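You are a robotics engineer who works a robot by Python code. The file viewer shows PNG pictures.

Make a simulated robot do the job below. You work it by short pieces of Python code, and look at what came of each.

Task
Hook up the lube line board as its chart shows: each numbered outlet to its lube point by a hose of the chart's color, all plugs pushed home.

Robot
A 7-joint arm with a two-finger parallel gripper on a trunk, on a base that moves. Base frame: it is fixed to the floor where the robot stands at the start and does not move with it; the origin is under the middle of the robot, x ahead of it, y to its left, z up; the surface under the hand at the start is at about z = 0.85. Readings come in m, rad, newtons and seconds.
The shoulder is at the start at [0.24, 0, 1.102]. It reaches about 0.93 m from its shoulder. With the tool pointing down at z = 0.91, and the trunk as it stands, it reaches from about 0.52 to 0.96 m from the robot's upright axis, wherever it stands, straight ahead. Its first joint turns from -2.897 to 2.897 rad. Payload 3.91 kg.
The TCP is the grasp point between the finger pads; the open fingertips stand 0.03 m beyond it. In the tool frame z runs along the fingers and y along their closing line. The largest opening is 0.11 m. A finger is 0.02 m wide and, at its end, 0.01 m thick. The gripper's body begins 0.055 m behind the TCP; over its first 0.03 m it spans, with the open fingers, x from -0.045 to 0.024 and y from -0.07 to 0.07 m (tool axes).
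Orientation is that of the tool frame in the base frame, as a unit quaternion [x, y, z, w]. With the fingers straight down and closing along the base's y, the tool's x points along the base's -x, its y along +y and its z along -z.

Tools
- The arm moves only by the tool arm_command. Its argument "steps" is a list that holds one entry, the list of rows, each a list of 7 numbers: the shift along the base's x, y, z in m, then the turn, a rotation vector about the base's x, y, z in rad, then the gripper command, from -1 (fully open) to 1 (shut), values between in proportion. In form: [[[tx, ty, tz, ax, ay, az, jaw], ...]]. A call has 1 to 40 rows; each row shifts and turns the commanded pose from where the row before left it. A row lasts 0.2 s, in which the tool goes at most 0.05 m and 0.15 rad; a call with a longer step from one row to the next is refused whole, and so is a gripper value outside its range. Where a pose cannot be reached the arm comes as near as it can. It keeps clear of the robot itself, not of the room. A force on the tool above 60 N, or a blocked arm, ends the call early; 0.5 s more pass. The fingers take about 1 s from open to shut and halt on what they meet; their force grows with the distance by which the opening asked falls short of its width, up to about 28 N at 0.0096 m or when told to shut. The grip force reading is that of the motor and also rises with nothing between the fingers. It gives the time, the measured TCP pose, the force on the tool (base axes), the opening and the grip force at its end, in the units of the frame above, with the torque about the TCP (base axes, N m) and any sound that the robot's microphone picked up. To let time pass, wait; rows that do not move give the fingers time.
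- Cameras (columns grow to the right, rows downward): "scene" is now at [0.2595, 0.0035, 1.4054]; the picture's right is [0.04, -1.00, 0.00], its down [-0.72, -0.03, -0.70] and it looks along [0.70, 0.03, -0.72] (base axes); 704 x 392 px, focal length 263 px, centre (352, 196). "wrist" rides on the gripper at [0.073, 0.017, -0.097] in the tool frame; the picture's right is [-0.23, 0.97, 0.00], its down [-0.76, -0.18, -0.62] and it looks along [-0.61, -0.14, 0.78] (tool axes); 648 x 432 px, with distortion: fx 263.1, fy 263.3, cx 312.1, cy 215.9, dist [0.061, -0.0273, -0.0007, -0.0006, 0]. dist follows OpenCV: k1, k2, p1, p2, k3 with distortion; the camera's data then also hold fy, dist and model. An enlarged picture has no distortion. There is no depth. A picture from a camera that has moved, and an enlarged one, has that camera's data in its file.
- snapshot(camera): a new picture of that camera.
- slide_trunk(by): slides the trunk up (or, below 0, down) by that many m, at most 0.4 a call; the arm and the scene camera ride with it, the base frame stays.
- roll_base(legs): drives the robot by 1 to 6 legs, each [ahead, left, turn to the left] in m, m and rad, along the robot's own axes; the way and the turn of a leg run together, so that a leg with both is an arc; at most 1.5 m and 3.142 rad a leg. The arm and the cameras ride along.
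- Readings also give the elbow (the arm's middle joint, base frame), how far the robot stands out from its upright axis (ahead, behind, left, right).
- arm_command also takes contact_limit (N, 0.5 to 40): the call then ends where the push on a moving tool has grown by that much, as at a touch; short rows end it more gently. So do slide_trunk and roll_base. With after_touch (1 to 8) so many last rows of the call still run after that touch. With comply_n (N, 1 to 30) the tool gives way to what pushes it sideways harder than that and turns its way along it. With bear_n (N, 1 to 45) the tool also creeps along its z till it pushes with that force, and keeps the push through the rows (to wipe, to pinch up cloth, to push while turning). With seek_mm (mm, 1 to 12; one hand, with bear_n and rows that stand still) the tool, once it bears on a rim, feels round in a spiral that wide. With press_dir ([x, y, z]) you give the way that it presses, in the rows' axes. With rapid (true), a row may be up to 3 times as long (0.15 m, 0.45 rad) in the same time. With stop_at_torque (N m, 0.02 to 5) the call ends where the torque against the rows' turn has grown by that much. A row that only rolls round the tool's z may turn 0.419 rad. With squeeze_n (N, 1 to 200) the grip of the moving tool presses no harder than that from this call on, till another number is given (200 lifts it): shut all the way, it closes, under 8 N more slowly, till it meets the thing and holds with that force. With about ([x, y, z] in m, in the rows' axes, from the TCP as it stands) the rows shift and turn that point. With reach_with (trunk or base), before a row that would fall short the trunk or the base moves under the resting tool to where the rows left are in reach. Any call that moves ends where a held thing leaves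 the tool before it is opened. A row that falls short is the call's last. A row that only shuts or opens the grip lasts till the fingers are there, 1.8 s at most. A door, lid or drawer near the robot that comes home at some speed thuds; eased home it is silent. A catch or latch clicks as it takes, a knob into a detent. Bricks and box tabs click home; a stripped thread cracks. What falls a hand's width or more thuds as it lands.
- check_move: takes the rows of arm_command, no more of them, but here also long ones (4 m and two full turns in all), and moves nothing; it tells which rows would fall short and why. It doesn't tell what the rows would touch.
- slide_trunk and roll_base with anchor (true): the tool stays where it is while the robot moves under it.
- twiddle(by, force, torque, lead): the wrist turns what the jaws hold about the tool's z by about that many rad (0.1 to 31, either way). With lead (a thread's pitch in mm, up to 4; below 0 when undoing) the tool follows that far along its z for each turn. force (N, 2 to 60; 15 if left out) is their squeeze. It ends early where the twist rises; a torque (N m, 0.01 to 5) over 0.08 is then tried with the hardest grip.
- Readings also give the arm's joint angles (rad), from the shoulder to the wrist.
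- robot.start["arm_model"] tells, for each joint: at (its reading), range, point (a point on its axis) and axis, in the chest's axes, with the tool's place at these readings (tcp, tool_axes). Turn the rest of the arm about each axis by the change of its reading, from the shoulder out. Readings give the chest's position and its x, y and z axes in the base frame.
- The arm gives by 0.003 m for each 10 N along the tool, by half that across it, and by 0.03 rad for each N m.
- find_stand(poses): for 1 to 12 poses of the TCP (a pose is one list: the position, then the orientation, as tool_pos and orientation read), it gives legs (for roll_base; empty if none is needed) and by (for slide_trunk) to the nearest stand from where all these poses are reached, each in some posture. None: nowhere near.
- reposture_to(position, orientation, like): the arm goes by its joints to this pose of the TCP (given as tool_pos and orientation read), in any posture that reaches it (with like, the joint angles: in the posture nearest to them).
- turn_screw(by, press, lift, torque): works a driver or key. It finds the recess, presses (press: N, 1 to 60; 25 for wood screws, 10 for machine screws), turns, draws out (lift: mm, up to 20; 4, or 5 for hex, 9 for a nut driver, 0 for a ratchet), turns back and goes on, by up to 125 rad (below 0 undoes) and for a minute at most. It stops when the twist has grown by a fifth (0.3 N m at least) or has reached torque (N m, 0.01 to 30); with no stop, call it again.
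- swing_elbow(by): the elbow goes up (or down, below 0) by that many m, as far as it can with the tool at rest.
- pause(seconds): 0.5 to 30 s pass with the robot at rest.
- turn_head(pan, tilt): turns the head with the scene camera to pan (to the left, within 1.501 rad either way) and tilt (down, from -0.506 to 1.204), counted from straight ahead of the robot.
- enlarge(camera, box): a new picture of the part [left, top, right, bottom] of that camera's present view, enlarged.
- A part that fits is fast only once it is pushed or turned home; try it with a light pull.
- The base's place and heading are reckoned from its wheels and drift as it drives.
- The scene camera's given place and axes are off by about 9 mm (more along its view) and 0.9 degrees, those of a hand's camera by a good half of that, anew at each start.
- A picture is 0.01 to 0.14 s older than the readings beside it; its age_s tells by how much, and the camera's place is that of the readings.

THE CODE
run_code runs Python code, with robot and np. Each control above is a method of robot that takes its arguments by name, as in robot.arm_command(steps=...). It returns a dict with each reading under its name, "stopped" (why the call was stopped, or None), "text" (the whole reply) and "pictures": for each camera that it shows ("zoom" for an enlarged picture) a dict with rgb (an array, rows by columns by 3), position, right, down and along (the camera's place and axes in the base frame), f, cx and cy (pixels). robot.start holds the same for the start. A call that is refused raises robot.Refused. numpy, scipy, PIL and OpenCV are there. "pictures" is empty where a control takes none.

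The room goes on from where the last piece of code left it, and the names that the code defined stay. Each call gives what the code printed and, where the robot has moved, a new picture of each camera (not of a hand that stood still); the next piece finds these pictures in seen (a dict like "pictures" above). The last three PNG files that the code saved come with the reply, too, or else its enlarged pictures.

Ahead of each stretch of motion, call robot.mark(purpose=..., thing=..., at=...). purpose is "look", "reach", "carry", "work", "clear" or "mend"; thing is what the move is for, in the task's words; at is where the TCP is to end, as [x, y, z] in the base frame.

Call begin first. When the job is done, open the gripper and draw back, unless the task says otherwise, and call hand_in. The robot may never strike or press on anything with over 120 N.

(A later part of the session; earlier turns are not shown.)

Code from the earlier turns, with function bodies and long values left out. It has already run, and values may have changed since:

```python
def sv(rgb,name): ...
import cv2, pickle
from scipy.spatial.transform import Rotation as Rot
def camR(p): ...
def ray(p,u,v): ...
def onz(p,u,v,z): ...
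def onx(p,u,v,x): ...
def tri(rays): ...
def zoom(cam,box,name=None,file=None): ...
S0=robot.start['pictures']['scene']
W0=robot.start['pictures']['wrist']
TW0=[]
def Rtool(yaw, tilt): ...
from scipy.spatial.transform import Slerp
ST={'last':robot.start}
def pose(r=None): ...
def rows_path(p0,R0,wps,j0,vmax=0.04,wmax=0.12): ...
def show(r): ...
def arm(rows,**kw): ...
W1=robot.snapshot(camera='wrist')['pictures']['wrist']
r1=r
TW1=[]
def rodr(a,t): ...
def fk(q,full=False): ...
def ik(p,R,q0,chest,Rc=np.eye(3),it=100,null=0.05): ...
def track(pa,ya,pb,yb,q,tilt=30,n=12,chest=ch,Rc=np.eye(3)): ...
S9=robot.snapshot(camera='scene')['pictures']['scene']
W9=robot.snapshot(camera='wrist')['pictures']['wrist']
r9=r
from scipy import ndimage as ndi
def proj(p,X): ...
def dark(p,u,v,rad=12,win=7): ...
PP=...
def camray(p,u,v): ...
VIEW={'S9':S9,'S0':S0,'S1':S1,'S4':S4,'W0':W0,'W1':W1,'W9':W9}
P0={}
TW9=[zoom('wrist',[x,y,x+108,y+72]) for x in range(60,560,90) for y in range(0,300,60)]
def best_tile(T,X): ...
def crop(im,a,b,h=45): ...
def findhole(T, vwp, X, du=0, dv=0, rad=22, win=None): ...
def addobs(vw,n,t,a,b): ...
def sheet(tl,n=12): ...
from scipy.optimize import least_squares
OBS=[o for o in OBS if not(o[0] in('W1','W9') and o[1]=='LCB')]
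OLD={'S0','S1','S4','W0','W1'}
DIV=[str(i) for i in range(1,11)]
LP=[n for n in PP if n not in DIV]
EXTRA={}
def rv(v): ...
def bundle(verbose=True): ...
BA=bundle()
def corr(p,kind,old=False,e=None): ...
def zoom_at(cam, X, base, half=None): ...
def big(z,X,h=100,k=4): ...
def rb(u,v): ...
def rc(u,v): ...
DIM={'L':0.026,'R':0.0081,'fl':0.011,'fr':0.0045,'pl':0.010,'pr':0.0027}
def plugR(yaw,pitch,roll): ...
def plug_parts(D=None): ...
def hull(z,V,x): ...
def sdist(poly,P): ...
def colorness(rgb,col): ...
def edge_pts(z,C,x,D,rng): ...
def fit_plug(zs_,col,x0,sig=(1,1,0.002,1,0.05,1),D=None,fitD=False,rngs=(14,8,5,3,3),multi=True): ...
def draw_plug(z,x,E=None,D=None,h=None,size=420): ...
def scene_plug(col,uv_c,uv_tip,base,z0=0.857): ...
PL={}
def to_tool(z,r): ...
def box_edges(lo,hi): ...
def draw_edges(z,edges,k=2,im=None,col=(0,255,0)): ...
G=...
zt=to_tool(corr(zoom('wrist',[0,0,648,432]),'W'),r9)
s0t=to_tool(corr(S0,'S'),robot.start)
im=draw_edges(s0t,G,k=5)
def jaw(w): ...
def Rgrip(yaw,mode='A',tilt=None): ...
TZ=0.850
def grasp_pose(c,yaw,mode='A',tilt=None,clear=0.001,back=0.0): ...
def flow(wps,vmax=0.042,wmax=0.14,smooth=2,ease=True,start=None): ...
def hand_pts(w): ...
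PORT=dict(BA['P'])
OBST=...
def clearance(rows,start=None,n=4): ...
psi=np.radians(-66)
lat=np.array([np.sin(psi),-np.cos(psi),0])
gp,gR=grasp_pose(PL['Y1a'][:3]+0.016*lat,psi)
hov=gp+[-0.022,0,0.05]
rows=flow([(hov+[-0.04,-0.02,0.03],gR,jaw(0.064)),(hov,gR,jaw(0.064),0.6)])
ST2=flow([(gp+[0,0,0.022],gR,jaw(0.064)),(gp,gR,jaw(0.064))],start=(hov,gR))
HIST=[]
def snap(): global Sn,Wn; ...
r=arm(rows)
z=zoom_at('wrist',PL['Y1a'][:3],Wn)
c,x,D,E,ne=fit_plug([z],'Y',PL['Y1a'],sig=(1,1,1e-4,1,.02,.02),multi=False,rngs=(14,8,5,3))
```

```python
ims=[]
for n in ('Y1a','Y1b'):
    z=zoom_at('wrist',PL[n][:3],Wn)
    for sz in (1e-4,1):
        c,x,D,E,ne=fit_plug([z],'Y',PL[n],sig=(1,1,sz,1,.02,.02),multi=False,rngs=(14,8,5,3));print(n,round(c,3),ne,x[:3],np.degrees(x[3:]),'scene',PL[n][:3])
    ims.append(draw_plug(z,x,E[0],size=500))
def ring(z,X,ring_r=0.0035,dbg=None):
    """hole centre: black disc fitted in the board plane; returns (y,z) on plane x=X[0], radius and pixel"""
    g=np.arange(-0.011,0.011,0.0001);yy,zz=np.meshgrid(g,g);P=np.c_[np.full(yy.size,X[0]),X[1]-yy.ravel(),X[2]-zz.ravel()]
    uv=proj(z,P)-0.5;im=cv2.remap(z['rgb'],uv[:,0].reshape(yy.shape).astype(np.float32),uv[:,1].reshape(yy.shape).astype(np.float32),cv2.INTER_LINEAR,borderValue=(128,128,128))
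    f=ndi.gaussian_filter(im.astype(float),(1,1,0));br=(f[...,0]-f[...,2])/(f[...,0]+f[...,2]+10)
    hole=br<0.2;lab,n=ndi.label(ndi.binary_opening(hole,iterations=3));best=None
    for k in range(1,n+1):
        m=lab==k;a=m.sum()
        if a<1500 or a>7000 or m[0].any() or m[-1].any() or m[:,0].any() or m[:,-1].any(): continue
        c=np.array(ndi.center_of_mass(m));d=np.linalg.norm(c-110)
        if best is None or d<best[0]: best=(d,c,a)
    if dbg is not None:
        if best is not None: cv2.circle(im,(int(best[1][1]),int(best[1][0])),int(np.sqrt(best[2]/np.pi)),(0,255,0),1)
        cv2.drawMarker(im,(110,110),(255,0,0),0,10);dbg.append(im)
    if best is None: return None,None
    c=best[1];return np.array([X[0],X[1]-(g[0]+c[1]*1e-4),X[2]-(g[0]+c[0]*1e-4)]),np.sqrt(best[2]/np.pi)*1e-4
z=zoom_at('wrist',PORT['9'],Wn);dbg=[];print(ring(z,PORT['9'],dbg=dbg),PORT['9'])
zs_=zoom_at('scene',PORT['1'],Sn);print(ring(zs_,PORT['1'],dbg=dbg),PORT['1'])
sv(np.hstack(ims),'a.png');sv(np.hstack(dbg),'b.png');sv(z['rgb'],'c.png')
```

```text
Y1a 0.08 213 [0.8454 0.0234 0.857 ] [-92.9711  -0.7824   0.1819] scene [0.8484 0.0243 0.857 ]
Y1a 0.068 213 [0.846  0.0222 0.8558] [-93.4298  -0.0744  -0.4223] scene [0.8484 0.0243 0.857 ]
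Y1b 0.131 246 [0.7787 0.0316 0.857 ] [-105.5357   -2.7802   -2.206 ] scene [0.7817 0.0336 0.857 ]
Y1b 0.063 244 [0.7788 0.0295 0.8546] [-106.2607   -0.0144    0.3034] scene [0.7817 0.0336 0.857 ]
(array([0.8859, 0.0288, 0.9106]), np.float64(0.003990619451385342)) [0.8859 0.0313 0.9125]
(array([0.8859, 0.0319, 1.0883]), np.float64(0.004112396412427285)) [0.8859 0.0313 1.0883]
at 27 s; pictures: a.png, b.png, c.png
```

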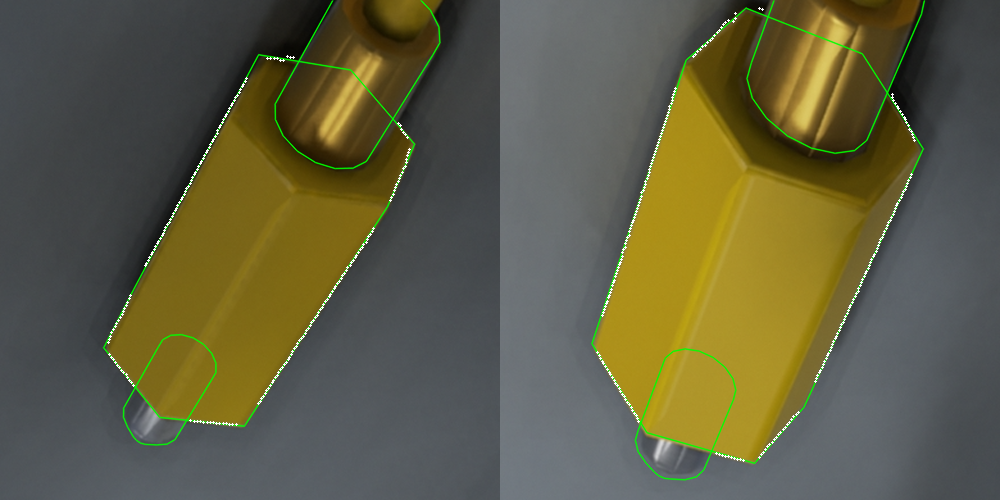

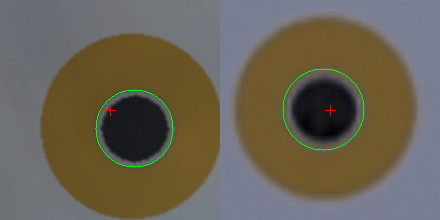

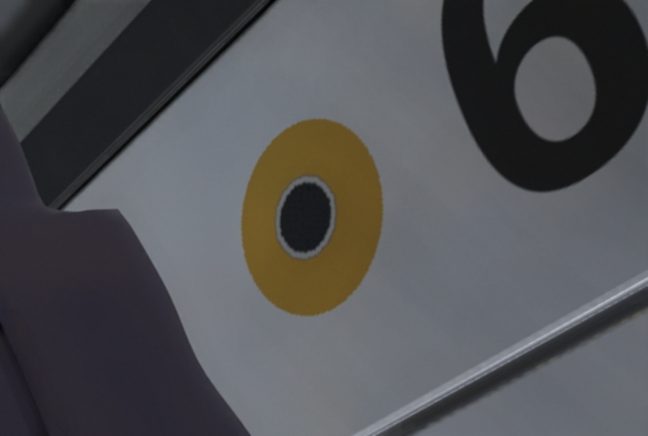

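```python
RNG=[]  # (view,name,range,sigma)
def add_plug_obs(vw,n,z,x,rng=None):
    c=camR(z).T@(x[:3]-z['position']);d=np.linalg.norm(c);OBS.append((vw,n,c/d));EXTRA.setdefault(n,x[:3].copy())
    if rng: RNG.append((vw,n,d,rng*d))
VIEW['W10']={k:v for k,v in Wn.items()}
for n in ('Y1a','Y1b'):
    z=zoom_at('wrist',PL[n][:3],Wn);c,x,D,E,ne=fit_plug([z],'Y',PL[n],sig=(1,1,1,1,.02,.02),multi=False,rngs=(14,8,5,3));add_plug_obs('W10',n,z,x,0.008)
z=zoom_at('wrist',PORT['9'],Wn);h,_=ring(z,PORT['9']);c=camR(z).T@(h-z['position']);OBS.append(('W10','9',c/np.linalg.norm(c)))
S9c=corr(S9,'S')
for n,x in PL.items(): add_plug_obs('S9',n,S9c,x)
ims=[]
for vw,T,old in [('W0',TW0,True),('W9',TW9,False),('W1',TW1,True)]:
    Tc=[corr(t,'W',old) for t in T]
    for n,x0 in PL.items():
        m,t,u,v=best_tile(Tc,x0[:3])
        if m<50: continue
        c,x,D,E,ne=fit_plug([t],n[0],x0,sig=(1,1,1e-4,1,.02,.02),multi=False,rngs=(14,8,5,3))
        ok=ne>45 and c<0.35 and np.linalg.norm(x[:3]-x0[:3])<0.005
        print(vw,n,round(c,2),ne,(x[:3]-x0[:3]).round(4),ok)
        if ok: add_plug_obs(vw,n,t,x)
def bundle(verbose=True):
    views=sorted({o[0] for o in OBS});ex=sorted({o[1] for o in OBS if o[1] not in PP})
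    def unpack(x):
        d={'sm':x[0:6],'wm':x[6:12],'dr':x[12:15],'b':x[15:22]}
        d['lp']=x[22:42].reshape(10,2);d['tz']=x[42];k=43
        d['v']={v:x[k+6*i:k+6*i+6] for i,v in enumerate(views)};k+=6*len(views)
        d['ex']={n:np.r_[x[k+2*i:k+2*i+2],x[42]+0.007] for i,n in enumerate(ex)}
        x0,y0,z0,yaw,dy,dz,dx=d['b'];Rb=rv([0,0,yaw]);P={}
        for i,n in enumerate(DIV): P[n]=np.array([x0,y0,z0])+Rb@np.array([0,dy/2*(1 if i%2==0 else -1),dz*(2-i//2)])
        for i,n in enumerate(LP): P[n]=np.array([x0,y0,z0])+Rb@np.array([dx,*d['lp'][i]])
        P.update(d['ex']);d['P']=P;return d
    R0s={}
    for v in views:
        U,_,Vt=np.linalg.svd(camR(VIEW[v]));R0s[v]=U@Vt
    def cam(d,v):
        R=R0s[v];o=np.array(VIEW[v]['position']);m=d['sm'] if v[0]=='S' else d['wm'];e=d['v'][v]
        o=o+R@m[:3]+e[:3];R=rv(e[3:])@R@rv(m[3:])
        if v in OLD:
            Rd=rv([0,0,d['dr'][2]]);o=Rd@o+np.r_[d['dr'][:2],0];R=Rd@R
        return o,R
    Cc=np.array([o[2] for o in OBS]);Sg=np.array([(0.0004 if o[1] in PP else 0.0008) for o in OBS])[:,None]
    def res(x):
        d=unpack(x);C={v:cam(d,v) for v in views}
        w=np.array([(d['P'][n]-C[v][0])@C[v][1] for v,n,c in OBS]);w/=np.linalg.norm(w,axis=1)[:,None]
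        r=[((w-Cc)/Sg).ravel(),np.array([(np.linalg.norm(d['P'][n]-C[v][0])-dd)/s for v,n,dd,s in RNG])]
        r+=[d['sm'][:3]/0.007,d['sm'][3:]/0.012,d['wm'][:3]/0.004,d['wm'][3:]/0.007,d['dr']/np.array([.006,.006,.02]),[(d['tz']-0.85)/0.003]]
        for v in views: r+=[d['v'][v][:3]/(0.0007 if v[0]=='S' else 0.001),d['v'][v][3:]/0.0025]
        return np.concatenate(r)
    x=np.r_[np.zeros(15),0.885,0.0166,0.9975,0,0.046,0.044,0,np.array([P0[n][1:]-[0.0166,0.9975] for n in LP]).ravel(),0.85,np.zeros(6*len(views)),np.array([EXTRA[n][:2] for n in ex]).ravel()]
    s=least_squares(res,x,x_scale=0.01);s=least_squares(res,s.x,x_scale=0.01,loss='soft_l1',f_scale=2,max_nfev=15);d=unpack(s.x);d['C']={v:cam(d,v) for v in views}
    sd=np.sqrt(np.diag(np.linalg.pinv(s.jac.T@s.jac)))
    if verbose:
        print('cost',s.cost,'n',len(OBS));print('scene',d['sm'],sd[:6]);print('wrist',d['wm'],sd[6:12]);print('drift',d['dr']);print('board',d['b'],sd[15:22],'table',d['tz'],sd[42])
        rr=res(s.x)[:3*len(OBS)].reshape(-1,3);e=np.linalg.norm(rr,axis=1)
        print('worst',[(OBS[i][0],OBS[i][1],round(float(e[i]),1)) for i in np.argsort(-e)[:5]])
    return d
BA1=bundle()
for v,e in BA1['v'].items(): print(v,e)
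print(BA1['P']['Y1a'],BA1['P']['9'])
```

```text
W0 Y1a 0.28 46 [ 0.0001 -0.0005 -0.    ] True
W0 Y1b 0.21 49 [-0.0005 -0.0007  0.    ] True
W0 Y2a 0.18 74 [ 0.     -0.0007 -0.    ] True
W0 Y2b 0.19 74 [ 0.     -0.0011  0.    ] True
W0 Y3a 0.15 82 [ 0.     -0.0008 -0.    ] True
W0 Y3b 0.13 91 [ 0.0004 -0.0006  0.    ] True
W0 B1a 0.26 56 [ 0.0003 -0.0008 -0.    ] True
W0 B1b 10.0 0 [0. 0. 0.] False
W0 R1a 0.22 57 [-0.     -0.0006  0.    ] True
W0 R2a 0.24 65 [ 0.0004 -0.0004 -0.    ] True
W0 R2b 0.25 68 [ 0.0004 -0.0004 -0.    ] True
W0 B2a 0.22 59 [-0.0001 -0.0003  0.    ] True
W0 B2b 0.18 60 [ 0.0001 -0.0002  0.    ] True
W9 Y1a 0.2 90 [-0.0016 -0.0005 -0.    ] True
W9 Y1b 0.12 103 [-0.0014 -0.0004  0.    ] True
W9 R1a 0.23 120 [-0.0007 -0.0007 -0.    ] True
W9 R1b 0.16 142 [-0.0004 -0.0005 -0.    ] True
W9 B2a 0.16 113 [-0.0018  0.0004 -0.    ] True
W9 B2b 0.09 148 [-0.0016  0.0005 -0.    ] True
W1 Y1a 0.15 90 [ 0.0012  0.0009 -0.    ] True
W1 Y1b 0.14 104 [0.0008 0.0009 0.    ] True
W1 R1a 0.19 124 [ 0.0011  0.001  -0.    ] True
W1 R1b 0.12 129 [ 0.001   0.0013 -0.    ] True
W1 B2a 0.14 129 [ 0.0001 -0.0004 -0.    ] True
W1 B2b 0.11 149 [ 0.     -0.0001  0.    ] True
cost 12.876787196451499 n 133
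scene [-0.0004 -0.0063  0.0025 -0.0056  0.0107  0.0033] [0.0013 0.0019 0.0018 0.0022 0.0024 0.0021]
wrist [ 0.     -0.002  -0.0026 -0.0009  0.0053 -0.0028] [0.0013 0.0017 0.0013 0.0021 0.0027 0.0021]
drift [-0.0005  0.0002  0.0046]
board [0.8846 0.0086 0.9997 0.0051 0.046  0.044  0.0002] [0.0013 0.0013 0.0018 0.0033 0.0001 0.0001 0.0004] table 0.849792242621418 0.0018904535670960043
worst [('S4', 'LPT', 1.0), ('S4', '1', 0.8), ('W10', 'Y1a', 0.8), ('S9', 'Y1b', 0.8), ('W1', 'Y1b', 0.8)]
S0 [ 0.0002  0.0001 -0.0002 -0.0001  0.      0.0003]
S1 [-0.      0.0001  0.0001  0.0003 -0.      0.0003]
S4 [-0.0001 -0.0001  0.0001 -0.0005  0.0001 -0.0005]
S9 [-0.0001  0.      0.0001  0.0001  0.0005 -0.0005]
W0 [-0.0001 -0.     -0.      0.0009  0.0003 -0.0002]
W1 [ 0.0001 -0.     -0.001  -0.0005  0.0001  0.0002]
W10 [ 0.0003  0.0003  0.0001  0.0002 -0.0014 -0.0016]
W9 [-0.     -0.0003  0.0008 -0.002  -0.0002  0.0019]
[0.8457 0.0245 0.8568] [0.8845 0.0316 0.9116]
at 27 s; pictures: 240_zoom.png, 241_zoom.png, 242_zoom.png
```

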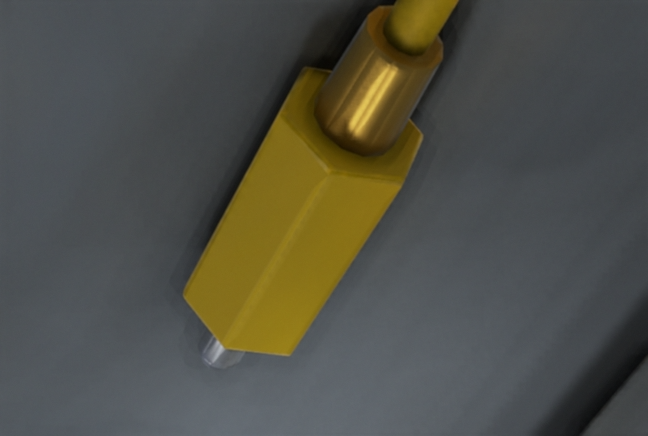

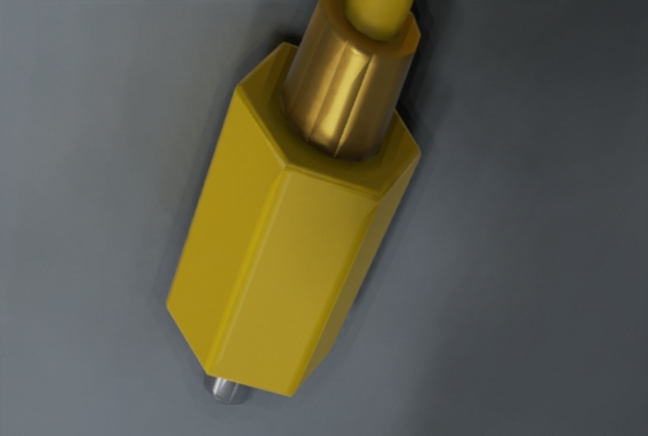

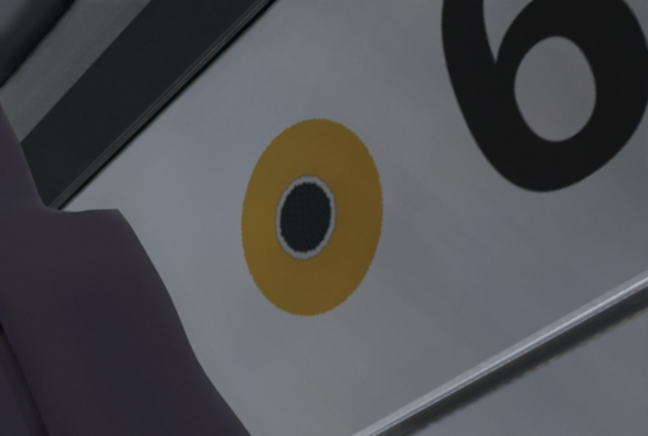

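```python
BA=BA1;PORT={n:BA['P'][n] for n in PP}
for n in PL: PL[n][:3]=BA['P'][n]
Rn=np.array([[-0.2283,0.9736,0.0],[-0.7607,-0.1786,-0.6238],[-0.6076,-0.1421,0.7815]]).T;U,_,Vt=np.linalg.svd(Rn);Rn=U@Vt
CT={'p':np.array([0.073,0.017,-0.097])+Rn@BA['wm'][:3],'R':Rn@rv(BA['wm'][3:])}
def intool(z):
    q=dict(z);q.update(position=CT['p'],right=CT['R'][:,0],down=CT['R'][:,1],along=CT['R'][:,2]);return q
def wz(Xt,half=54):
    u,v=proj(intool(Wn),Xt);hw=half;hh=half*2//3;u=int(np.clip(round(u),hw,648-hw));v=int(np.clip(round(v),hh,432-hh))
    return intool(zoom('wrist',[u-hw,v-hh,u+hw,v+hh]))
def fing(w): return box_edges([-0.01,w/2,0.0],[0.01,w/2+0.01,0.03])+box_edges([-0.01,-w/2-0.01,0.0],[0.01,-w/2,0.03])
def bright(z,g=0.55):
    q=dict(z);q['rgb']=(255*(z['rgb']/255.)**g).astype(np.uint8);return q
ims=[]
for s in (-1,1):
    z=wz([0,s*0.035,0.018]);ims.append(draw_edges(bright(z),fing(0.064),k=1))
for s in (-1,1):
    m,t,u,v=best_tile([intool(t) for t in TW9],np.array([0,s*0.058,0.025]));ims.append(draw_edges(bright(t),fing(0.11),k=1))
print(CT['p']);sv(sheet(ims,2),'a.png')
```

```text
[ 0.0761  0.0177 -0.0978]
at 27 s; pictures: a.png
```

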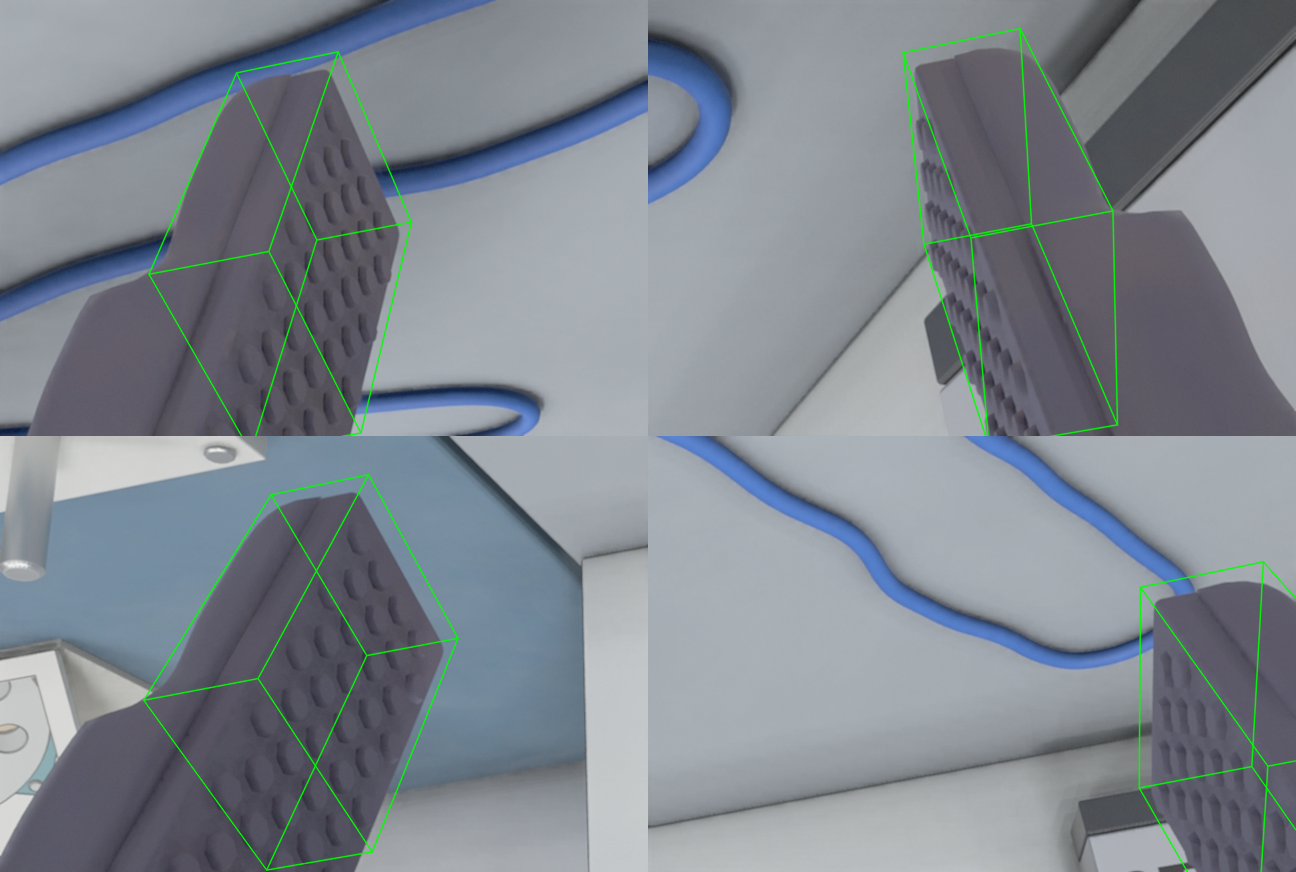

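```python
CT['p']=np.array([0.0764,0.0175,-0.0968])
OBST['block']=([0.8845,-0.056,0.87],[0.91,0.073,1.13])
def campose():
    c=corr(Wn,'W');R=camR(c)@CT['R'].T;return c['position']-R@CT['p'],R
_pose=pose
def pose(r=None):
    if r is None and HIST and HIST[-1][0] is ST['last']: return campose()
    return _pose_read(r)
def _pose_read(r=None):
    r=r or ST['last'];return np.array(r['tool_pos'],float),Rot.from_quat(r['orientation']).as_matrix()
def wrist_plug(col,x0,sz=0.003,multi=False,rngs=(20,14,8,5,3),size=500,sp=.03):
    z=zoom_at('wrist',np.array(x0[:3]),Wn,half=60);c,x,D,E,ne=fit_plug([z],col,x0,sig=(1,1,sz,1,sp,sp if not multi else 1),multi=multi,rngs=rngs)
    print('plug',round(c,3),ne,x[:3],np.degrees(x[3:]).round(1));return x,draw_plug(z,x,E[0],size=size)
x,im=wrist_plug('Y',PL['Y1a'],sz=0.01);print(pose()[0])
TZ=0.850
gp,gR=grasp_pose(x[:3]+0.016*lat,psi,clear=0.0015)
rows=flow([(gp+[0,0,0.022],gR,jaw(0.064)),(gp,gR,jaw(0.064),0.3)],vmax=0.02,smooth=1)
print(gp,len(rows),clearance(rows))
r=arm(rows,contact_limit=4);show(r)
if not r['stopped']:
    r=arm([[0,0,0,0,0,0,jaw(w)] for w in (0.056,0.048,0.040,0.032,0.024)]);show(r)
snap();print(pose()[0])
x,im=wrist_plug('Y',[*(x[:3]+0.012*lat),np.radians(-72),0,0],rngs=(40,25,14,8,5,3));sv(im,'a.png')
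```

```text
plug 0.074 190 [0.8459 0.0234 0.8556] [-93.4  -0.1  -0.8]
[0.805  0.0303 0.9311]
[0.8251 0.0306 0.8825] 7 [('table', (0.0015, 6)), ('block', (0.01, 2)), ('board', (0.0315, 2)), ('fitLPT', (0.0402, 6))]
{'stopped': None, 'time': 30.2, 'tool_pos': [0.8256, 0.0305, 0.8839], 'orientation': [0.527, 0.81, -0.14, 0.216], 'contact_force': [-0.4, -0.2, -0.4], 'moment': [0.01, 0.01, 0.0], 'width': 0.064, 'grip_force': 0.1, 'joint angles': [0.567, 1.682, -1.784, 1.571, -1.888, 1.656, -0.962], 'elbow': [0.5636, -0.1551, 1.1316]}
{"joints allow a turn about the tool's z of": [4.189, -2.094]}
{'stopped': None, 'time': 32.4, 'tool_pos': [0.8256, 0.0309, 0.8839], 'orientation': [0.527, 0.81, -0.14, 0.216], 'contact_force': [0.4, 0.1, -0.3], 'moment': [-0.02, -0.04, -0.01], 'width': 0.0242, 'grip_force': 0.3, 'joint angles': [0.565, 1.682, -1.784, 1.571, -1.888, 1.656, -0.962], 'elbow': [0.5634, -0.1539, 1.133]}
{'mean force': [0.03, -0.02, 0.11], "joints allow a turn about the tool's z of": [4.189, -2.094]}
cam in tool [ 0.0727  0.0179 -0.0946] fk [0.8239 0.0316 0.8829] read [0.8256, 0.0309, 0.8839]
[0.8273 0.0302 0.8831]
plug 0.063 199 [0.8313 0.0189 0.8562] [-91.7  -0.3   0. ]
at 32 s; pictures: scene, wrist, a.png
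```

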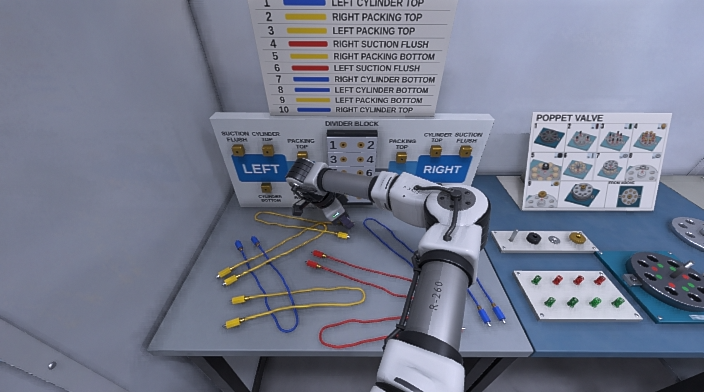

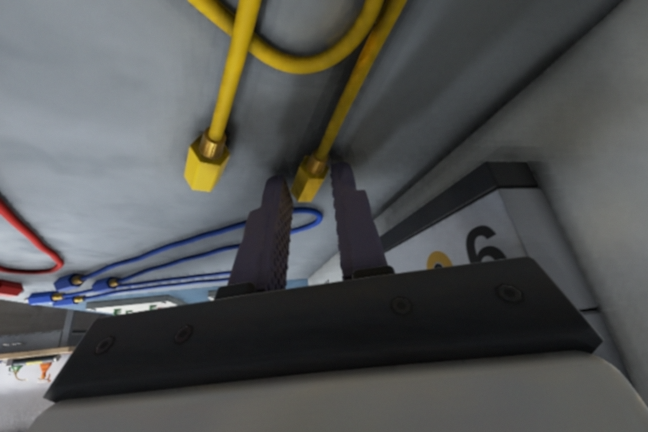

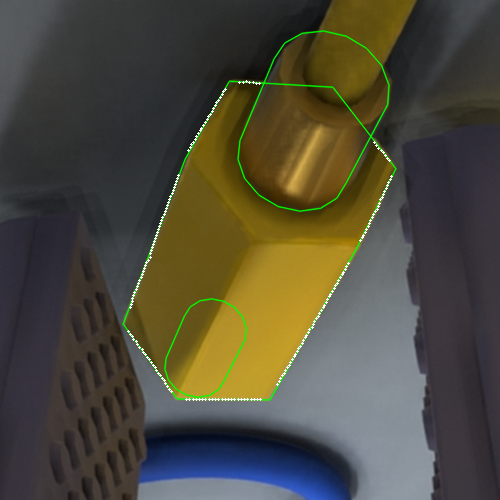

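```python
TZ=x[2]-0.007
gp,gR=grasp_pose([0.820,x[1]-0.0005],np.radians(-90),clear=0.001)
rows=flow([(gp,gR,jaw(0.021))],wmax=0.1,smooth=1);print(len(rows),clearance(rows))
r=arm(rows+[[0,0,0,0,0,0,1]]);show(r);snap()
def inhand(col,x0=None,mode='A',multi=True,size=600,sig=(0.005,0.001,0.005,0.03,0.1,1)):
    """plug pose in a level frame that rides with the tool: origin at the fingertip centre, x along the nominal plug axis"""
    F=Rgrip(0,mode)   # tool axes in that frame
    z=wz([0,0,0.03],60);o=F@(z['position']-[0,0,0.03]);Rc=F@camR(z);z.update(position=o,right=Rc[:,0],down=Rc[:,1],along=Rc[:,2])
    c,x,D,E,ne=fit_plug([z],col,x0 if x0 is not None else [0,0,0.001,0,0,0],sig=sig,multi=multi,rngs=(14,8,5,3,3))
    print('in hand',round(c,3),ne,(x[:3]*1000).round(2),np.degrees(x[3:]).round(1));return x,draw_plug(z,x,E[0],size=size),z
xh,im,z=inhand('Y');sv(im,'a.png');sv(bright(z)['rgb'],'b.png')
```

```text
6 [('table', (0.0002, 5)), ('block', (0.0045, 5)), ('fitLPB', (0.0054, 5)), ('fitLCT', (0.0136, 5))]
{'stopped': None, 'time': 34.7, 'tool_pos': [0.8192, 0.0347, 0.8807], 'orientation': [0.684, 0.683, -0.183, 0.183], 'contact_force': [0.2, 0.1, 0.4], 'moment': [-0.03, -0.02, 0.02], 'width': 0.0146, 'grip_force': 28.2, 'joint angles': [0.468, 1.691, -1.833, 1.403, -1.717, 1.758, -0.644], 'elbow': [0.5776, -0.1237, 1.1344]}
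{"joints allow a turn about the tool's z of": [3.665, -2.269]}
cam in tool [ 0.073   0.0162 -0.095 ] fk [0.8181 0.034  0.8801] read [0.8192, 0.0347, 0.8807]
in hand 0.805 151 [ 1.79 -1.83 -1.03] [-4.1  3.5 -9.9]
at 35 s; pictures: scene, wrist, a.png, b.png
```

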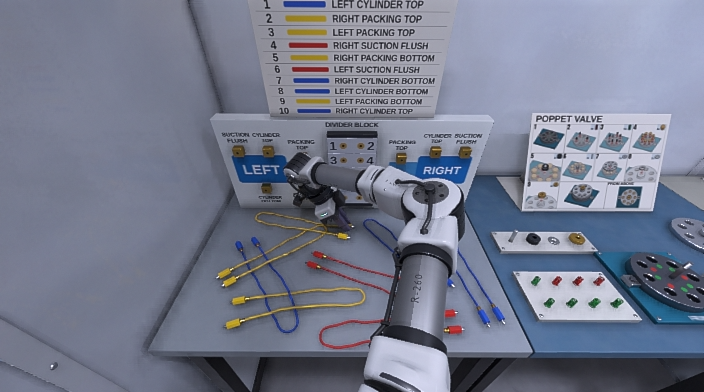

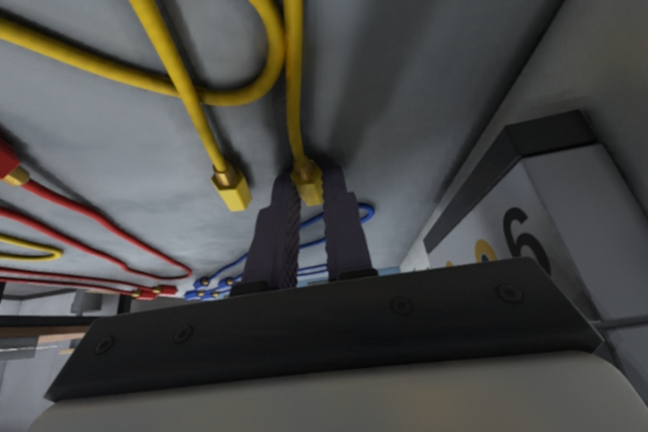

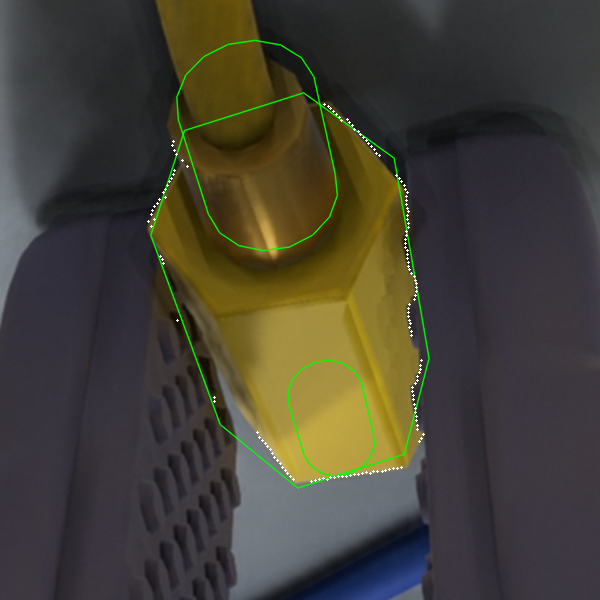

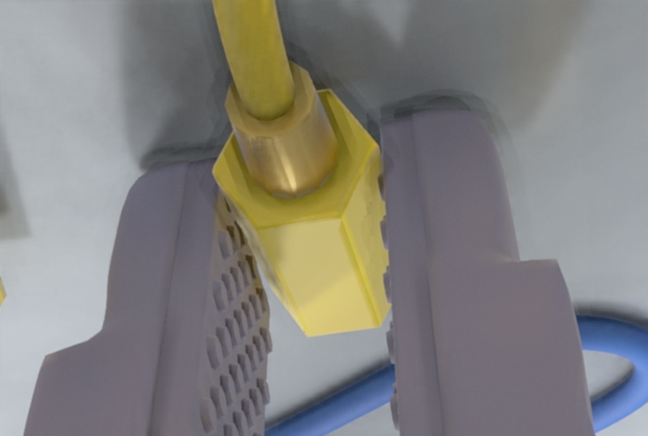

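```python
BY=BA['b'][3]
def port_pose(n,xh,mode='A',stand=0.02,use_ang=True,P=None,roll=0.0):
    """tool pose that puts the pin's tip 'stand' before the port, plug along the port axis"""
    F=Rgrip(0,mode);Rb=rv([0,0,BY])@rv([roll,0,0])
    Rp=plugR(xh[3],xh[4],0) if use_ang else np.eye(3)
    Rf=Rb@Rp.T                       # riding frame in base
    tip=xh[:3]+plugR(xh[3],xh[4],0)@[0.023,0,0]
    T=(PORT[n] if P is None else P)-Rb[:,0]*stand-Rf@tip;R=Rf@F
    return T-0.03*R[:,2],R
xh=np.array([0.0,0,0.001,0,0,0])
pp,pR=port_pose('9',xh,stand=0.022)
p0,R0=pose()
rows=flow([(p0+[-0.012,0,0.03],Rgrip(np.radians(-82)),1),(pp+[-0.018,0,0.004],Rgrip(np.radians(-25)),1),(pp,pR,1)],smooth=2)
print(pp,len(rows),clearance(rows),robot.check_move(steps=[rows])['text'])
robot.mark(purpose='carry',thing='yellow hose plug to outlet 9',at=list(map(float,port_pose('9',xh,stand=-0.01)[0])))
r=arm(rows);show(r);snap();print(pose()[0])
z=wz([0,0,0.03],60);sv(bright(z,0.7)['rgb'],'a.png')
```

```text
[0.8245 0.0313 0.9366] 14 [('table', (0.0067, 0)), ('block', (0.0097, 0)), ('fitLPB', (0.0145, 0)), ('fitLCT', (0.02, 0))] every row is in reach
{'stopped': None, 'time': 37.9, 'tool_pos': [0.8249, 0.0331, 0.9367], 'orientation': [-0.003, 0.966, 0.004, 0.26], 'contact_force': [0.4, 0.1, -0.9], 'moment': [0.0, 0.0, 0.04], 'width': 0.0147, 'grip_force': 28.3, 'joint angles': [0.89, 1.801, -1.709, 1.876, -1.866, 1.096, -2.016], 'elbow': [0.4949, -0.2435, 1.1782]}
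{"joints allow a turn about the tool's z of": [5.76, -1.047]}
cam in tool [ 0.0732  0.0161 -0.0974] fk [0.8247 0.032  0.9373] read [0.8249, 0.0331, 0.9367]
[0.8244 0.0325 0.9381]
at 38 s; pictures: scene, wrist, a.png
```

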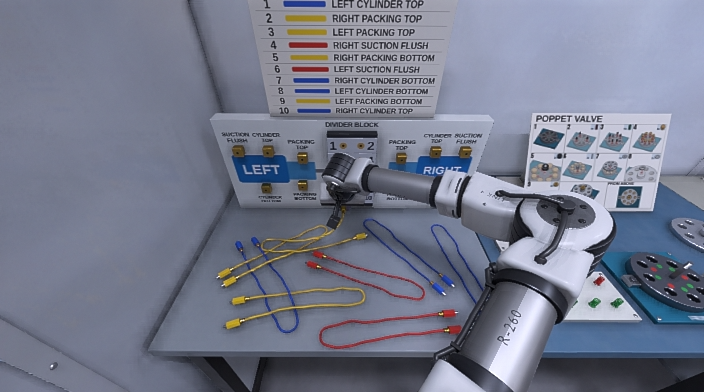

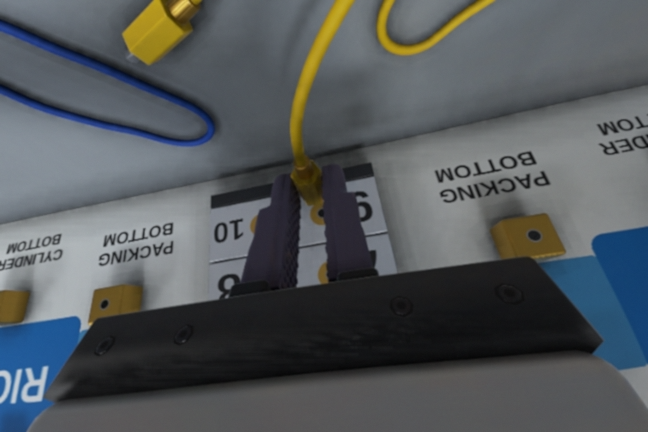

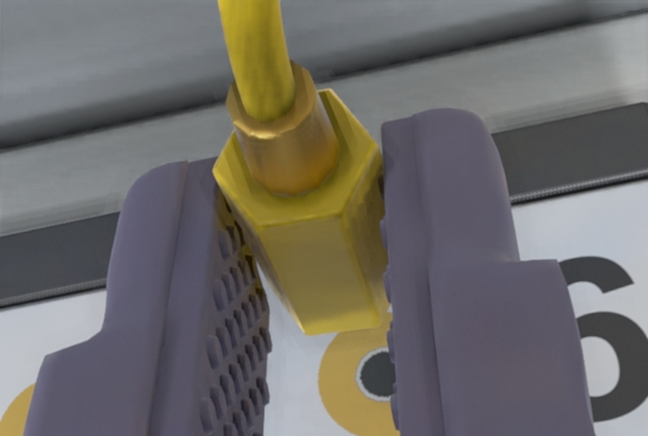

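```python
def seg_box(o,P,lo,hi):
    d=P-o
    with np.errstate(divide='ignore',invalid='ignore'):
        t1=(np.array(lo)-o)/d;t2=(np.array(hi)-o)/d
    tn=np.minimum(t1,t2).max(1);tf=np.maximum(t1,t2).min(1);return (tn<tf)&(tn<1)&(tf>0)
def hidden_by_hand(Pt,w,m=0.0008,near=0.0):
    """Pt in the tool frame"""
    o=CT['p'];h=np.zeros(len(Pt),bool)
    for lo,hi in [([-0.0102,w/2-m,-0.055],[0.0102,w/2+0.011,0.0295]),([-0.0102,-w/2-0.011,-0.055],[0.0102,-w/2+m,0.0295]),([-0.011,w/2,-0.055],[0.012,w/2+0.017,0.006]),([-0.011,-w/2-0.017,-0.055],[0.012,-w/2,0.006]),([-0.045,-0.056,-0.125],[0.0255,0.056,-0.054])]:
        h|=seg_box(o,Pt,lo,hi)
    return h
def hex_edges(x,o):
    """visible edges of body as (a,b,kind) in plug coords"""
    R=plugR(*x[3:6]);oc=R.T@(o-x[:3]);a=np.arange(7)*np.pi/3;h=DIM['L']/2;V=np.c_[DIM['R']*np.cos(a),DIM['R']*np.sin(a)]
    N=np.c_[np.cos(a[:6]+np.pi/6),np.sin(a[:6]+np.pi/6)];vis=((oc[1:]-V[:6])*N).sum(1)/np.linalg.norm(oc)
    E=[]
    for i in range(6):
        v1,v2=vis[i-1]>0,vis[i]>0
        if v1 or v2:
            k=0.988 if v1!=v2 else 0.985
            E.append((np.r_[-h,V[i]*k],np.r_[h,V[i]*k],'in' if v1 and v2 else 'sil'))
        for s in(-1,1):
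            ve=s*oc[0]>h
            if v2 or ve:
                k=0.98;E.append((np.r_[s*(h-0.00015),V[i]*k],np.r_[s*(h-0.00015),V[i+1]*k],'in' if v2 and ve else 'sil'))
    return E
def fit_edges(z,col,x0,sig,hide=None,rngs=(12,8,5,3,3),rolls=(0,)):
    f=np.log(ndi.gaussian_filter(z['rgb'].astype(float),(1.0,1.0,0))+15);C=colorness(z['rgb'],col);H,W=C.shape;best=None;o=z['position']
    for r0 in rolls:
        x=np.array(x0,float);x[5]+=r0;xp=x.copy()
        for rng in rngs:
            s=z['f']/((x[:3]-o)@z['along']);rg=max(3,rng*s/9000);ts=np.arange(-rg,rg+.01,0.5);R=plugR(*x[3:6]);body,fer,pin=plug_parts()
            hf=hull(z,fer,x);hp=hull(z,pin,x);oc=R.T@(o-x[:3]);M=[];tot=0
            for a,b,kind in hex_edges(x,o):
                ua,ub=proj(z,np.array([a,b])@R.T+x[:3])-0.5;l=np.linalg.norm(ub-ua)
                if l<8: continue
                n=np.array([ub[1]-ua[1],ua[0]-ub[0]])/l;ss=np.linspace(0.12,0.88,max(3,int(l/4)));Pp=a+(b-a)*ss[:,None];Pw=Pp@R.T+x[:3];uv=proj(z,Pw)-0.5
                if kind=='sil' and n@(ua-(proj(z,x[:3])-0.5))<0: n=-n
                ok=(uv[:,0]>rg+5)&(uv[:,0]<W-rg-6)&(uv[:,1]>rg+5)&(uv[:,1]<H-rg-6)
                if oc[0]<-0.013 or kind=='sil': ok&=sdist(hf,uv)>3
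                if oc[0]>0.013: ok&=sdist(hp,uv)>3
                if hide is not None: ok&=~hide(Pw)
                tot+=ok.sum()
                if ok.sum()<3: continue
                Q=uv[ok][:,None,:]+ts[None,:,None]*n
                sm=lambda A,d: ndi.map_coordinates(A,((Q+d*n)[...,1],(Q+d*n)[...,0]),order=1)
                g=np.sqrt(sum((sm(f[...,c],-1.5)-sm(f[...,c],1.5))**2 for c in range(3)))
                if kind=='sil': g=(g+0.7*(sm(C,-1.5)-sm(C,1.5)))*(sm(C,-3)>0.35)
                else: g=g*(sm(C,-3)>0.3)*(sm(C,3)>0.3)
                g=ndi.uniform_filter1d(g,3,axis=0)*(1-0.4*np.abs(ts)/rg)
                k=g.argmax(1)
                for i,(kk,pp_) in enumerate(zip(k,Pp[ok])):
                    if g[i,kk]>(0.1 if kind=='sil' else 0.04) and 0<kk<len(ts)-1: M.append((pp_,Q[i,kk],n,1 if kind=='sil' else 0.6))
            if len(M)<10: break
            Pm=np.array([m[0] for m in M]);Qm=np.array([m[1] for m in M]);Nm=np.array([m[2] for m in M]);Wm=np.array([m[3] for m in M])
            res=lambda y: np.r_[((proj(z,Pm@plugR(*y[3:6]).T+y[:3])-0.5-Qm)*Nm).sum(1)*Wm/s/0.00012,4*(y-xp)/np.array(sig)]
            so=least_squares(res,x,loss='cauchy' if rng<6 else 'soft_l1',x_scale=[1e-3]*3+[0.05]*3,max_nfev=30);x=so.x
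        if len(M)<10: continue
        rr=np.abs(res(x)[:len(M)]);score=(np.exp(-rr**2/2)*Wm).sum()/(tot+30)
        if best is None or score>best[0]: best=(score,x.copy(),Qm,len(M))
    if best is None: return 0,np.array(x0,float),np.zeros((0,2)),0
    best[1][5]=(best[1][5]+np.pi/6)%(np.pi/3)-np.pi/6
    return best
def draw_edges_plug(z,x,Q,size=600):
    s=z['f']/((x[:3]-z['position'])@z['along']);h=int(min(215,s*0.028));u,v=proj(z,x[:3]);u,v=int(np.clip(u,20,z['rgb'].shape[1]-20)),int(np.clip(v,20,z['rgb'].shape[0]-20))
    k=size/(2*h);im=cv2.resize(crop(bright(z,0.75)['rgb'],u,v,h),(size,size),interpolation=cv2.INTER_CUBIC);tf=lambda P:((np.asarray(P)-[u-h,v-h]+0.5)*k-0.5);R=plugR(*x[3:6])
    for a,b,kind in hex_edges(x,z['position']): cv2.polylines(im,[np.round(tf(proj(z,np.array([a,b])@R.T+x[:3])-0.5)*16).astype(np.int32)],False,(0,255,0),1,cv2.LINE_AA,4)
    for V in plug_parts()[1:]: cv2.polylines(im,[np.round(tf(hull(z,V,x))*16).astype(np.int32)],True,(0,255,255),1,cv2.LINE_AA,4)
    for p in tf(Q): cv2.circle(im,(int(round(p[0])),int(round(p[1]))),1,(255,255,255),-1)
    return im
def inhand(col,x0=None,mode='A',rolls=(0,0.26,0.52,0.78),size=600,sig=(0.005,0.001,0.004,0.03,0.1,1),rngs=(20,12,8,5,3,3)):
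    F=Rgrip(0,mode);z=wz([0,0,0.03],60);o=F@(z['position']-[0,0,0.03]);Rc=F@camR(z);z.update(position=o,right=Rc[:,0],down=Rc[:,1],along=Rc[:,2])
    w=ST['last']['width']
    hide=lambda P: hidden_by_hand((P*[1,0.0,1]+[0,1,0]*np.clip(P[:,1:2],-w/2+0.0006,w/2))@F+[0,0,0.03],w,m=0.0003)
    sc,x,Q,n=fit_edges(z,col,x0 if x0 is not None else [0,0,0.001,0,0,0],sig,hide,rngs=rngs,rolls=rolls)
    tip=x[:3]+plugR(*x[3:6])@[0.023,0,0]
    print('in hand',round(sc,2),n,(x[:3]*1000).round(2),np.degrees(x[3:]).round(1),'tip',(tip*1000).round(2));return x,draw_edges_plug(z,x,Q,size)
xh,im=inhand('Y');sv(im,'a.png')
def see_ports(names=None,dbg=None):
    p,R=pose();out={};w=ST['last']['width'];Wc=corr(Wn,'W')
    for n in names or PP:
        X=PORT[n];Xc=(X-Wc['position'])@camR(Wc)
        if Xc[2]<0.05 or np.abs(Xc[:2]).max()/Xc[2]>1.25: continue
        u,v=proj(Wc,X)
        if not(8<u<640 and 8<v<424): continue
        Pt=(X+np.array([[0,a,b] for a in(-.004,.004) for b in(-.004,.004)])-p)@R
        if names is None and hidden_by_hand(Pt,w).any(): continue
        z=zoom_at('wrist',X,Wn);h,rad=ring(z,X,dbg=dbg)
        if h is not None: out[n]=(h,rad);print(n,'seen-known mm',((h-X)*1000).round(2),'r',round(rad*1000,2))
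    return out
dbg=[];sp=see_ports(dbg=dbg);see_ports(['9','7'],dbg=dbg);sv(np.hstack(dbg),'b.png')
```

```text
in hand 0.53 196 [-2.46 -0.34  1.74] [ 0.1 -0.2  3.5] tip [20.54 -0.29  1.65]
at 38 s; pictures: a.png, b.png
```

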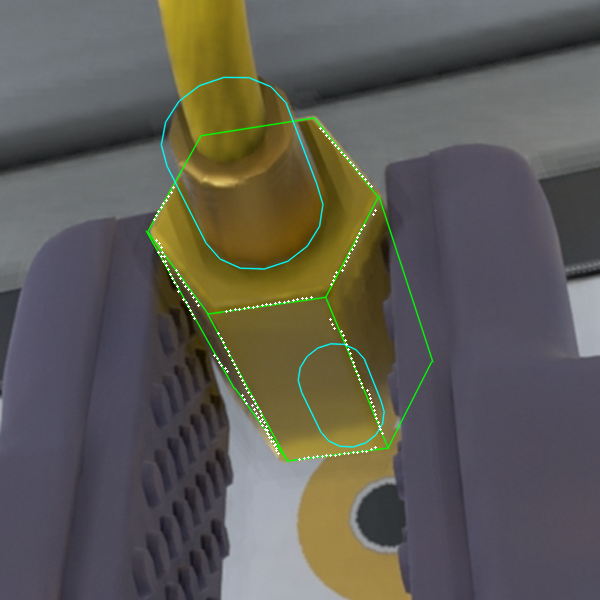

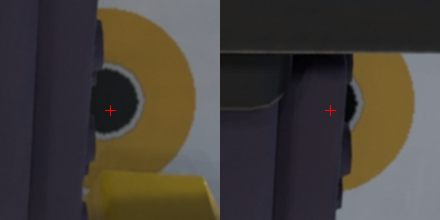

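```python
def hidden_by_hand(Pt,w,m=0.0008):
    o=CT['p'];h=np.zeros(len(Pt),bool)
    for lo,hi in [([-0.0102,w/2-m,-0.055],[0.0102,w/2+0.011,0.0295]),([-0.0102,-w/2-0.011,-0.055],[0.0102,-w/2+m,0.0295]),([-0.011,w/2,-0.055],[0.011,w/2+0.016,0.006]),([-0.011,-w/2-0.016,-0.055],[0.011,-w/2,0.006]),([-0.045,-0.054,-0.125],[0.0225,0.054,-0.056])]:
        h|=seg_box(o,Pt,lo,hi)
    return h
def ring(z,X,dbg=None,srch=0.0055):
    g=np.arange(-0.011,0.011,0.0001);yy,zz=np.meshgrid(g,g);P=np.c_[np.full(yy.size,X[0]),X[1]-yy.ravel(),X[2]-zz.ravel()]
    uv=proj(z,P)-0.5;im=cv2.remap(z['rgb'],uv[:,0].reshape(yy.shape).astype(np.float32),uv[:,1].reshape(yy.shape).astype(np.float32),cv2.INTER_LINEAR,borderValue=(0,0,60))
    f=ndi.gaussian_filter(im.astype(float),(1,1,0));br=(f[...,0]-f[...,2])/(f[...,0]+f[...,2]+10);lum=np.log(f[...,2]+10)
    th=np.arange(90)*np.pi/45;cs=np.c_[np.sin(th),np.cos(th)]
    def per(c,r):
        s=lambda A,d: ndi.map_coordinates(A,(c+cs*(r+d)).T,order=1,mode='nearest')
        return np.clip(s(br,4)-s(br,-4),0,0.35)/0.35*np.clip(s(lum,-3)-s(lum,-13),0,0.4)/0.4
    n=int(srch*1e4);best=max(((per(np.array([110+a,110+b]),39.5).sum(),a,b) for a in range(-n,n+1,3) for b in range(-n,n+1,3)))
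    c=np.array([110.+best[1],110.+best[2]]);ok=best[0]>12;r=39.5;pts=[]
    if ok:
        for it in range(2):
            good=ndi.maximum_filter1d(per(c,r),1)>0.35;ts=np.arange(-12,3,0.25);pts=[]
            for k in np.where(good)[0]:
                v=ndi.map_coordinates(lum,(c+cs[k]*(r+ts[:,None])).T,order=1);gr=np.gradient(v);j=np.argmax(gr);pts.append(c+cs[k]*(r+ts[j]))
            pts=np.array(pts)
            if len(pts)<10: ok=False;break
            so=least_squares(lambda y: np.r_[np.linalg.norm(pts-y[:2],axis=1)-y[2],(y[2]-33)*3],[*c,33],loss='soft_l1');c=so.x[:2];r=so.x[2]+6.5
    if dbg is not None:
        im=(255*(im/255.)**0.7).astype(np.uint8)
        if ok: cv2.circle(im,(int(round(c[1])),int(round(c[0]))),int(round(r-6.5)),(0,255,0),1)
        cv2.drawMarker(im,(110,110),(255,0,0),0,10);dbg.append(im)
    if not ok: return None,None
    return np.array([X[0],X[1]-(g[0]+c[1]*1e-4),X[2]-(g[0]+c[0]*1e-4)]),(r-6.5)*1e-4
dbg=[];sp=see_ports(dbg=dbg);sp.update(see_ports(['9','7','RCB'],dbg=dbg));sv(np.hstack(dbg),'b.png')
```

```text
LPB seen-known mm [0.   0.4  0.65] r 3.2
RPB seen-known mm [0.   1.31 1.18] r 3.1
9 seen-known mm [0.   0.55 0.94] r 3.16
7 seen-known mm [0.   0.87 0.75] r 3.3
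at 38 s; pictures: b.png
```

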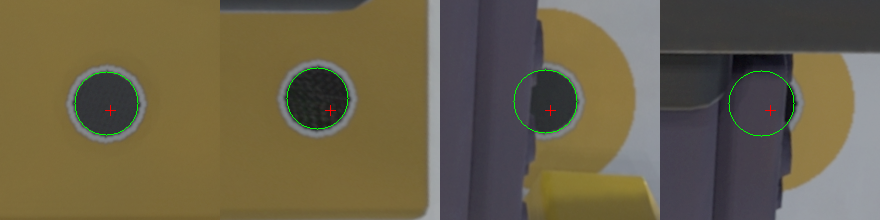

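```python
def tip_now(xh,mode='A',pr=None):
    p,R=pr or pose();F=Rgrip(0,mode);return p+0.03*R[:,2]+R@F.T@(xh[:3]+plugR(xh[3],xh[4],0)@[0.023,0,0])
def rel(pa,Ra,pb,Rb,n,j):
    v=Rot.from_matrix(Rb@Ra.T).as_rotvec();return [[*map(float,(pb-pa)/n),*map(float,v/n),j]]*n
AXI=rv([0,0,BY])[:,0]
def ax_rows(d,n,j=1): return [[*map(float,AXI*d/n),0,0,0,j]]*n
H=sp['9'][0]
pp,pR=port_pose('9',xh,stand=0.004,P=H)
p0,R0=pose();print(tip_now(xh)-H,pp-p0,np.degrees(Rot.from_matrix(pR@R0.T).as_rotvec()))
robot.mark(purpose='work',thing='push the yellow hose plug home in outlet 9',at=list(map(float,pp+0.014*AXI)))
r=arm(rel(p0,R0,pp,pR,4,1)+ax_rows(0.020,10),contact_limit=12);print(r['text']);snap();print('tip-hole mm',(tip_now(xh)-H)*1000)
xh2,im=inhand('Y',xh,rolls=(0,));sv(im,'a.png')
```

```text
[-0.0245  0.0005  0.0014] [ 0.0205 -0.0002 -0.0014] [-0.3428  0.0019 -0.3302]
time: 41.3
tool_pos: [0.8582, 0.0319, 0.9355]
orientation: [0.0, 0.966, 0.001, 0.26]
contact_force: [2.0, 2.3, 0.1]
moment: [0.04, -0.06, 0.08]
width: 0.0146
grip_force: 27.8
joint angles: [0.826, 1.784, -1.724, 1.749, -1.845, 1.086, -2.08]
elbow: [0.5095, -0.2261, 1.1706]
joints allow a turn about the tool's z of: [5.76, -0.873]
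trunk travel left (down, up): [-0.617, 0.065]
robot x, y, heading: [-0.0017, -0.0012, 0.017]
stands out: [0.882, 0.34, 0.34, 0.34]
chest position: [0.1401, 0.0027, 1.1014]
chest axes: [[0.9998, 0.0177, -0.0002], [-0.0177, 0.9998, -0.0002], [0.0002, 0.0002, 1.0]]
head pan, tilt: [0.002, 0.681]
stopped in row 14: the force on the tool changed by as much as was asked; the commanded pose now lies on the row's line, as far along as the tool got
cam in tool [ 0.0741  0.016  -0.097 ] fk [0.858  0.0323 0.935 ] read [0.8582, 0.0319, 0.9355]
tip-hole mm [ 8.041  -0.869  -1.0623]
in hand 0.58 206 [-3.73 -0.32  2.37] [-1.2 -0.4  2.5] tip [19.27 -0.81  2.23]
at 41 s; pictures: scene, wrist, a.png
```

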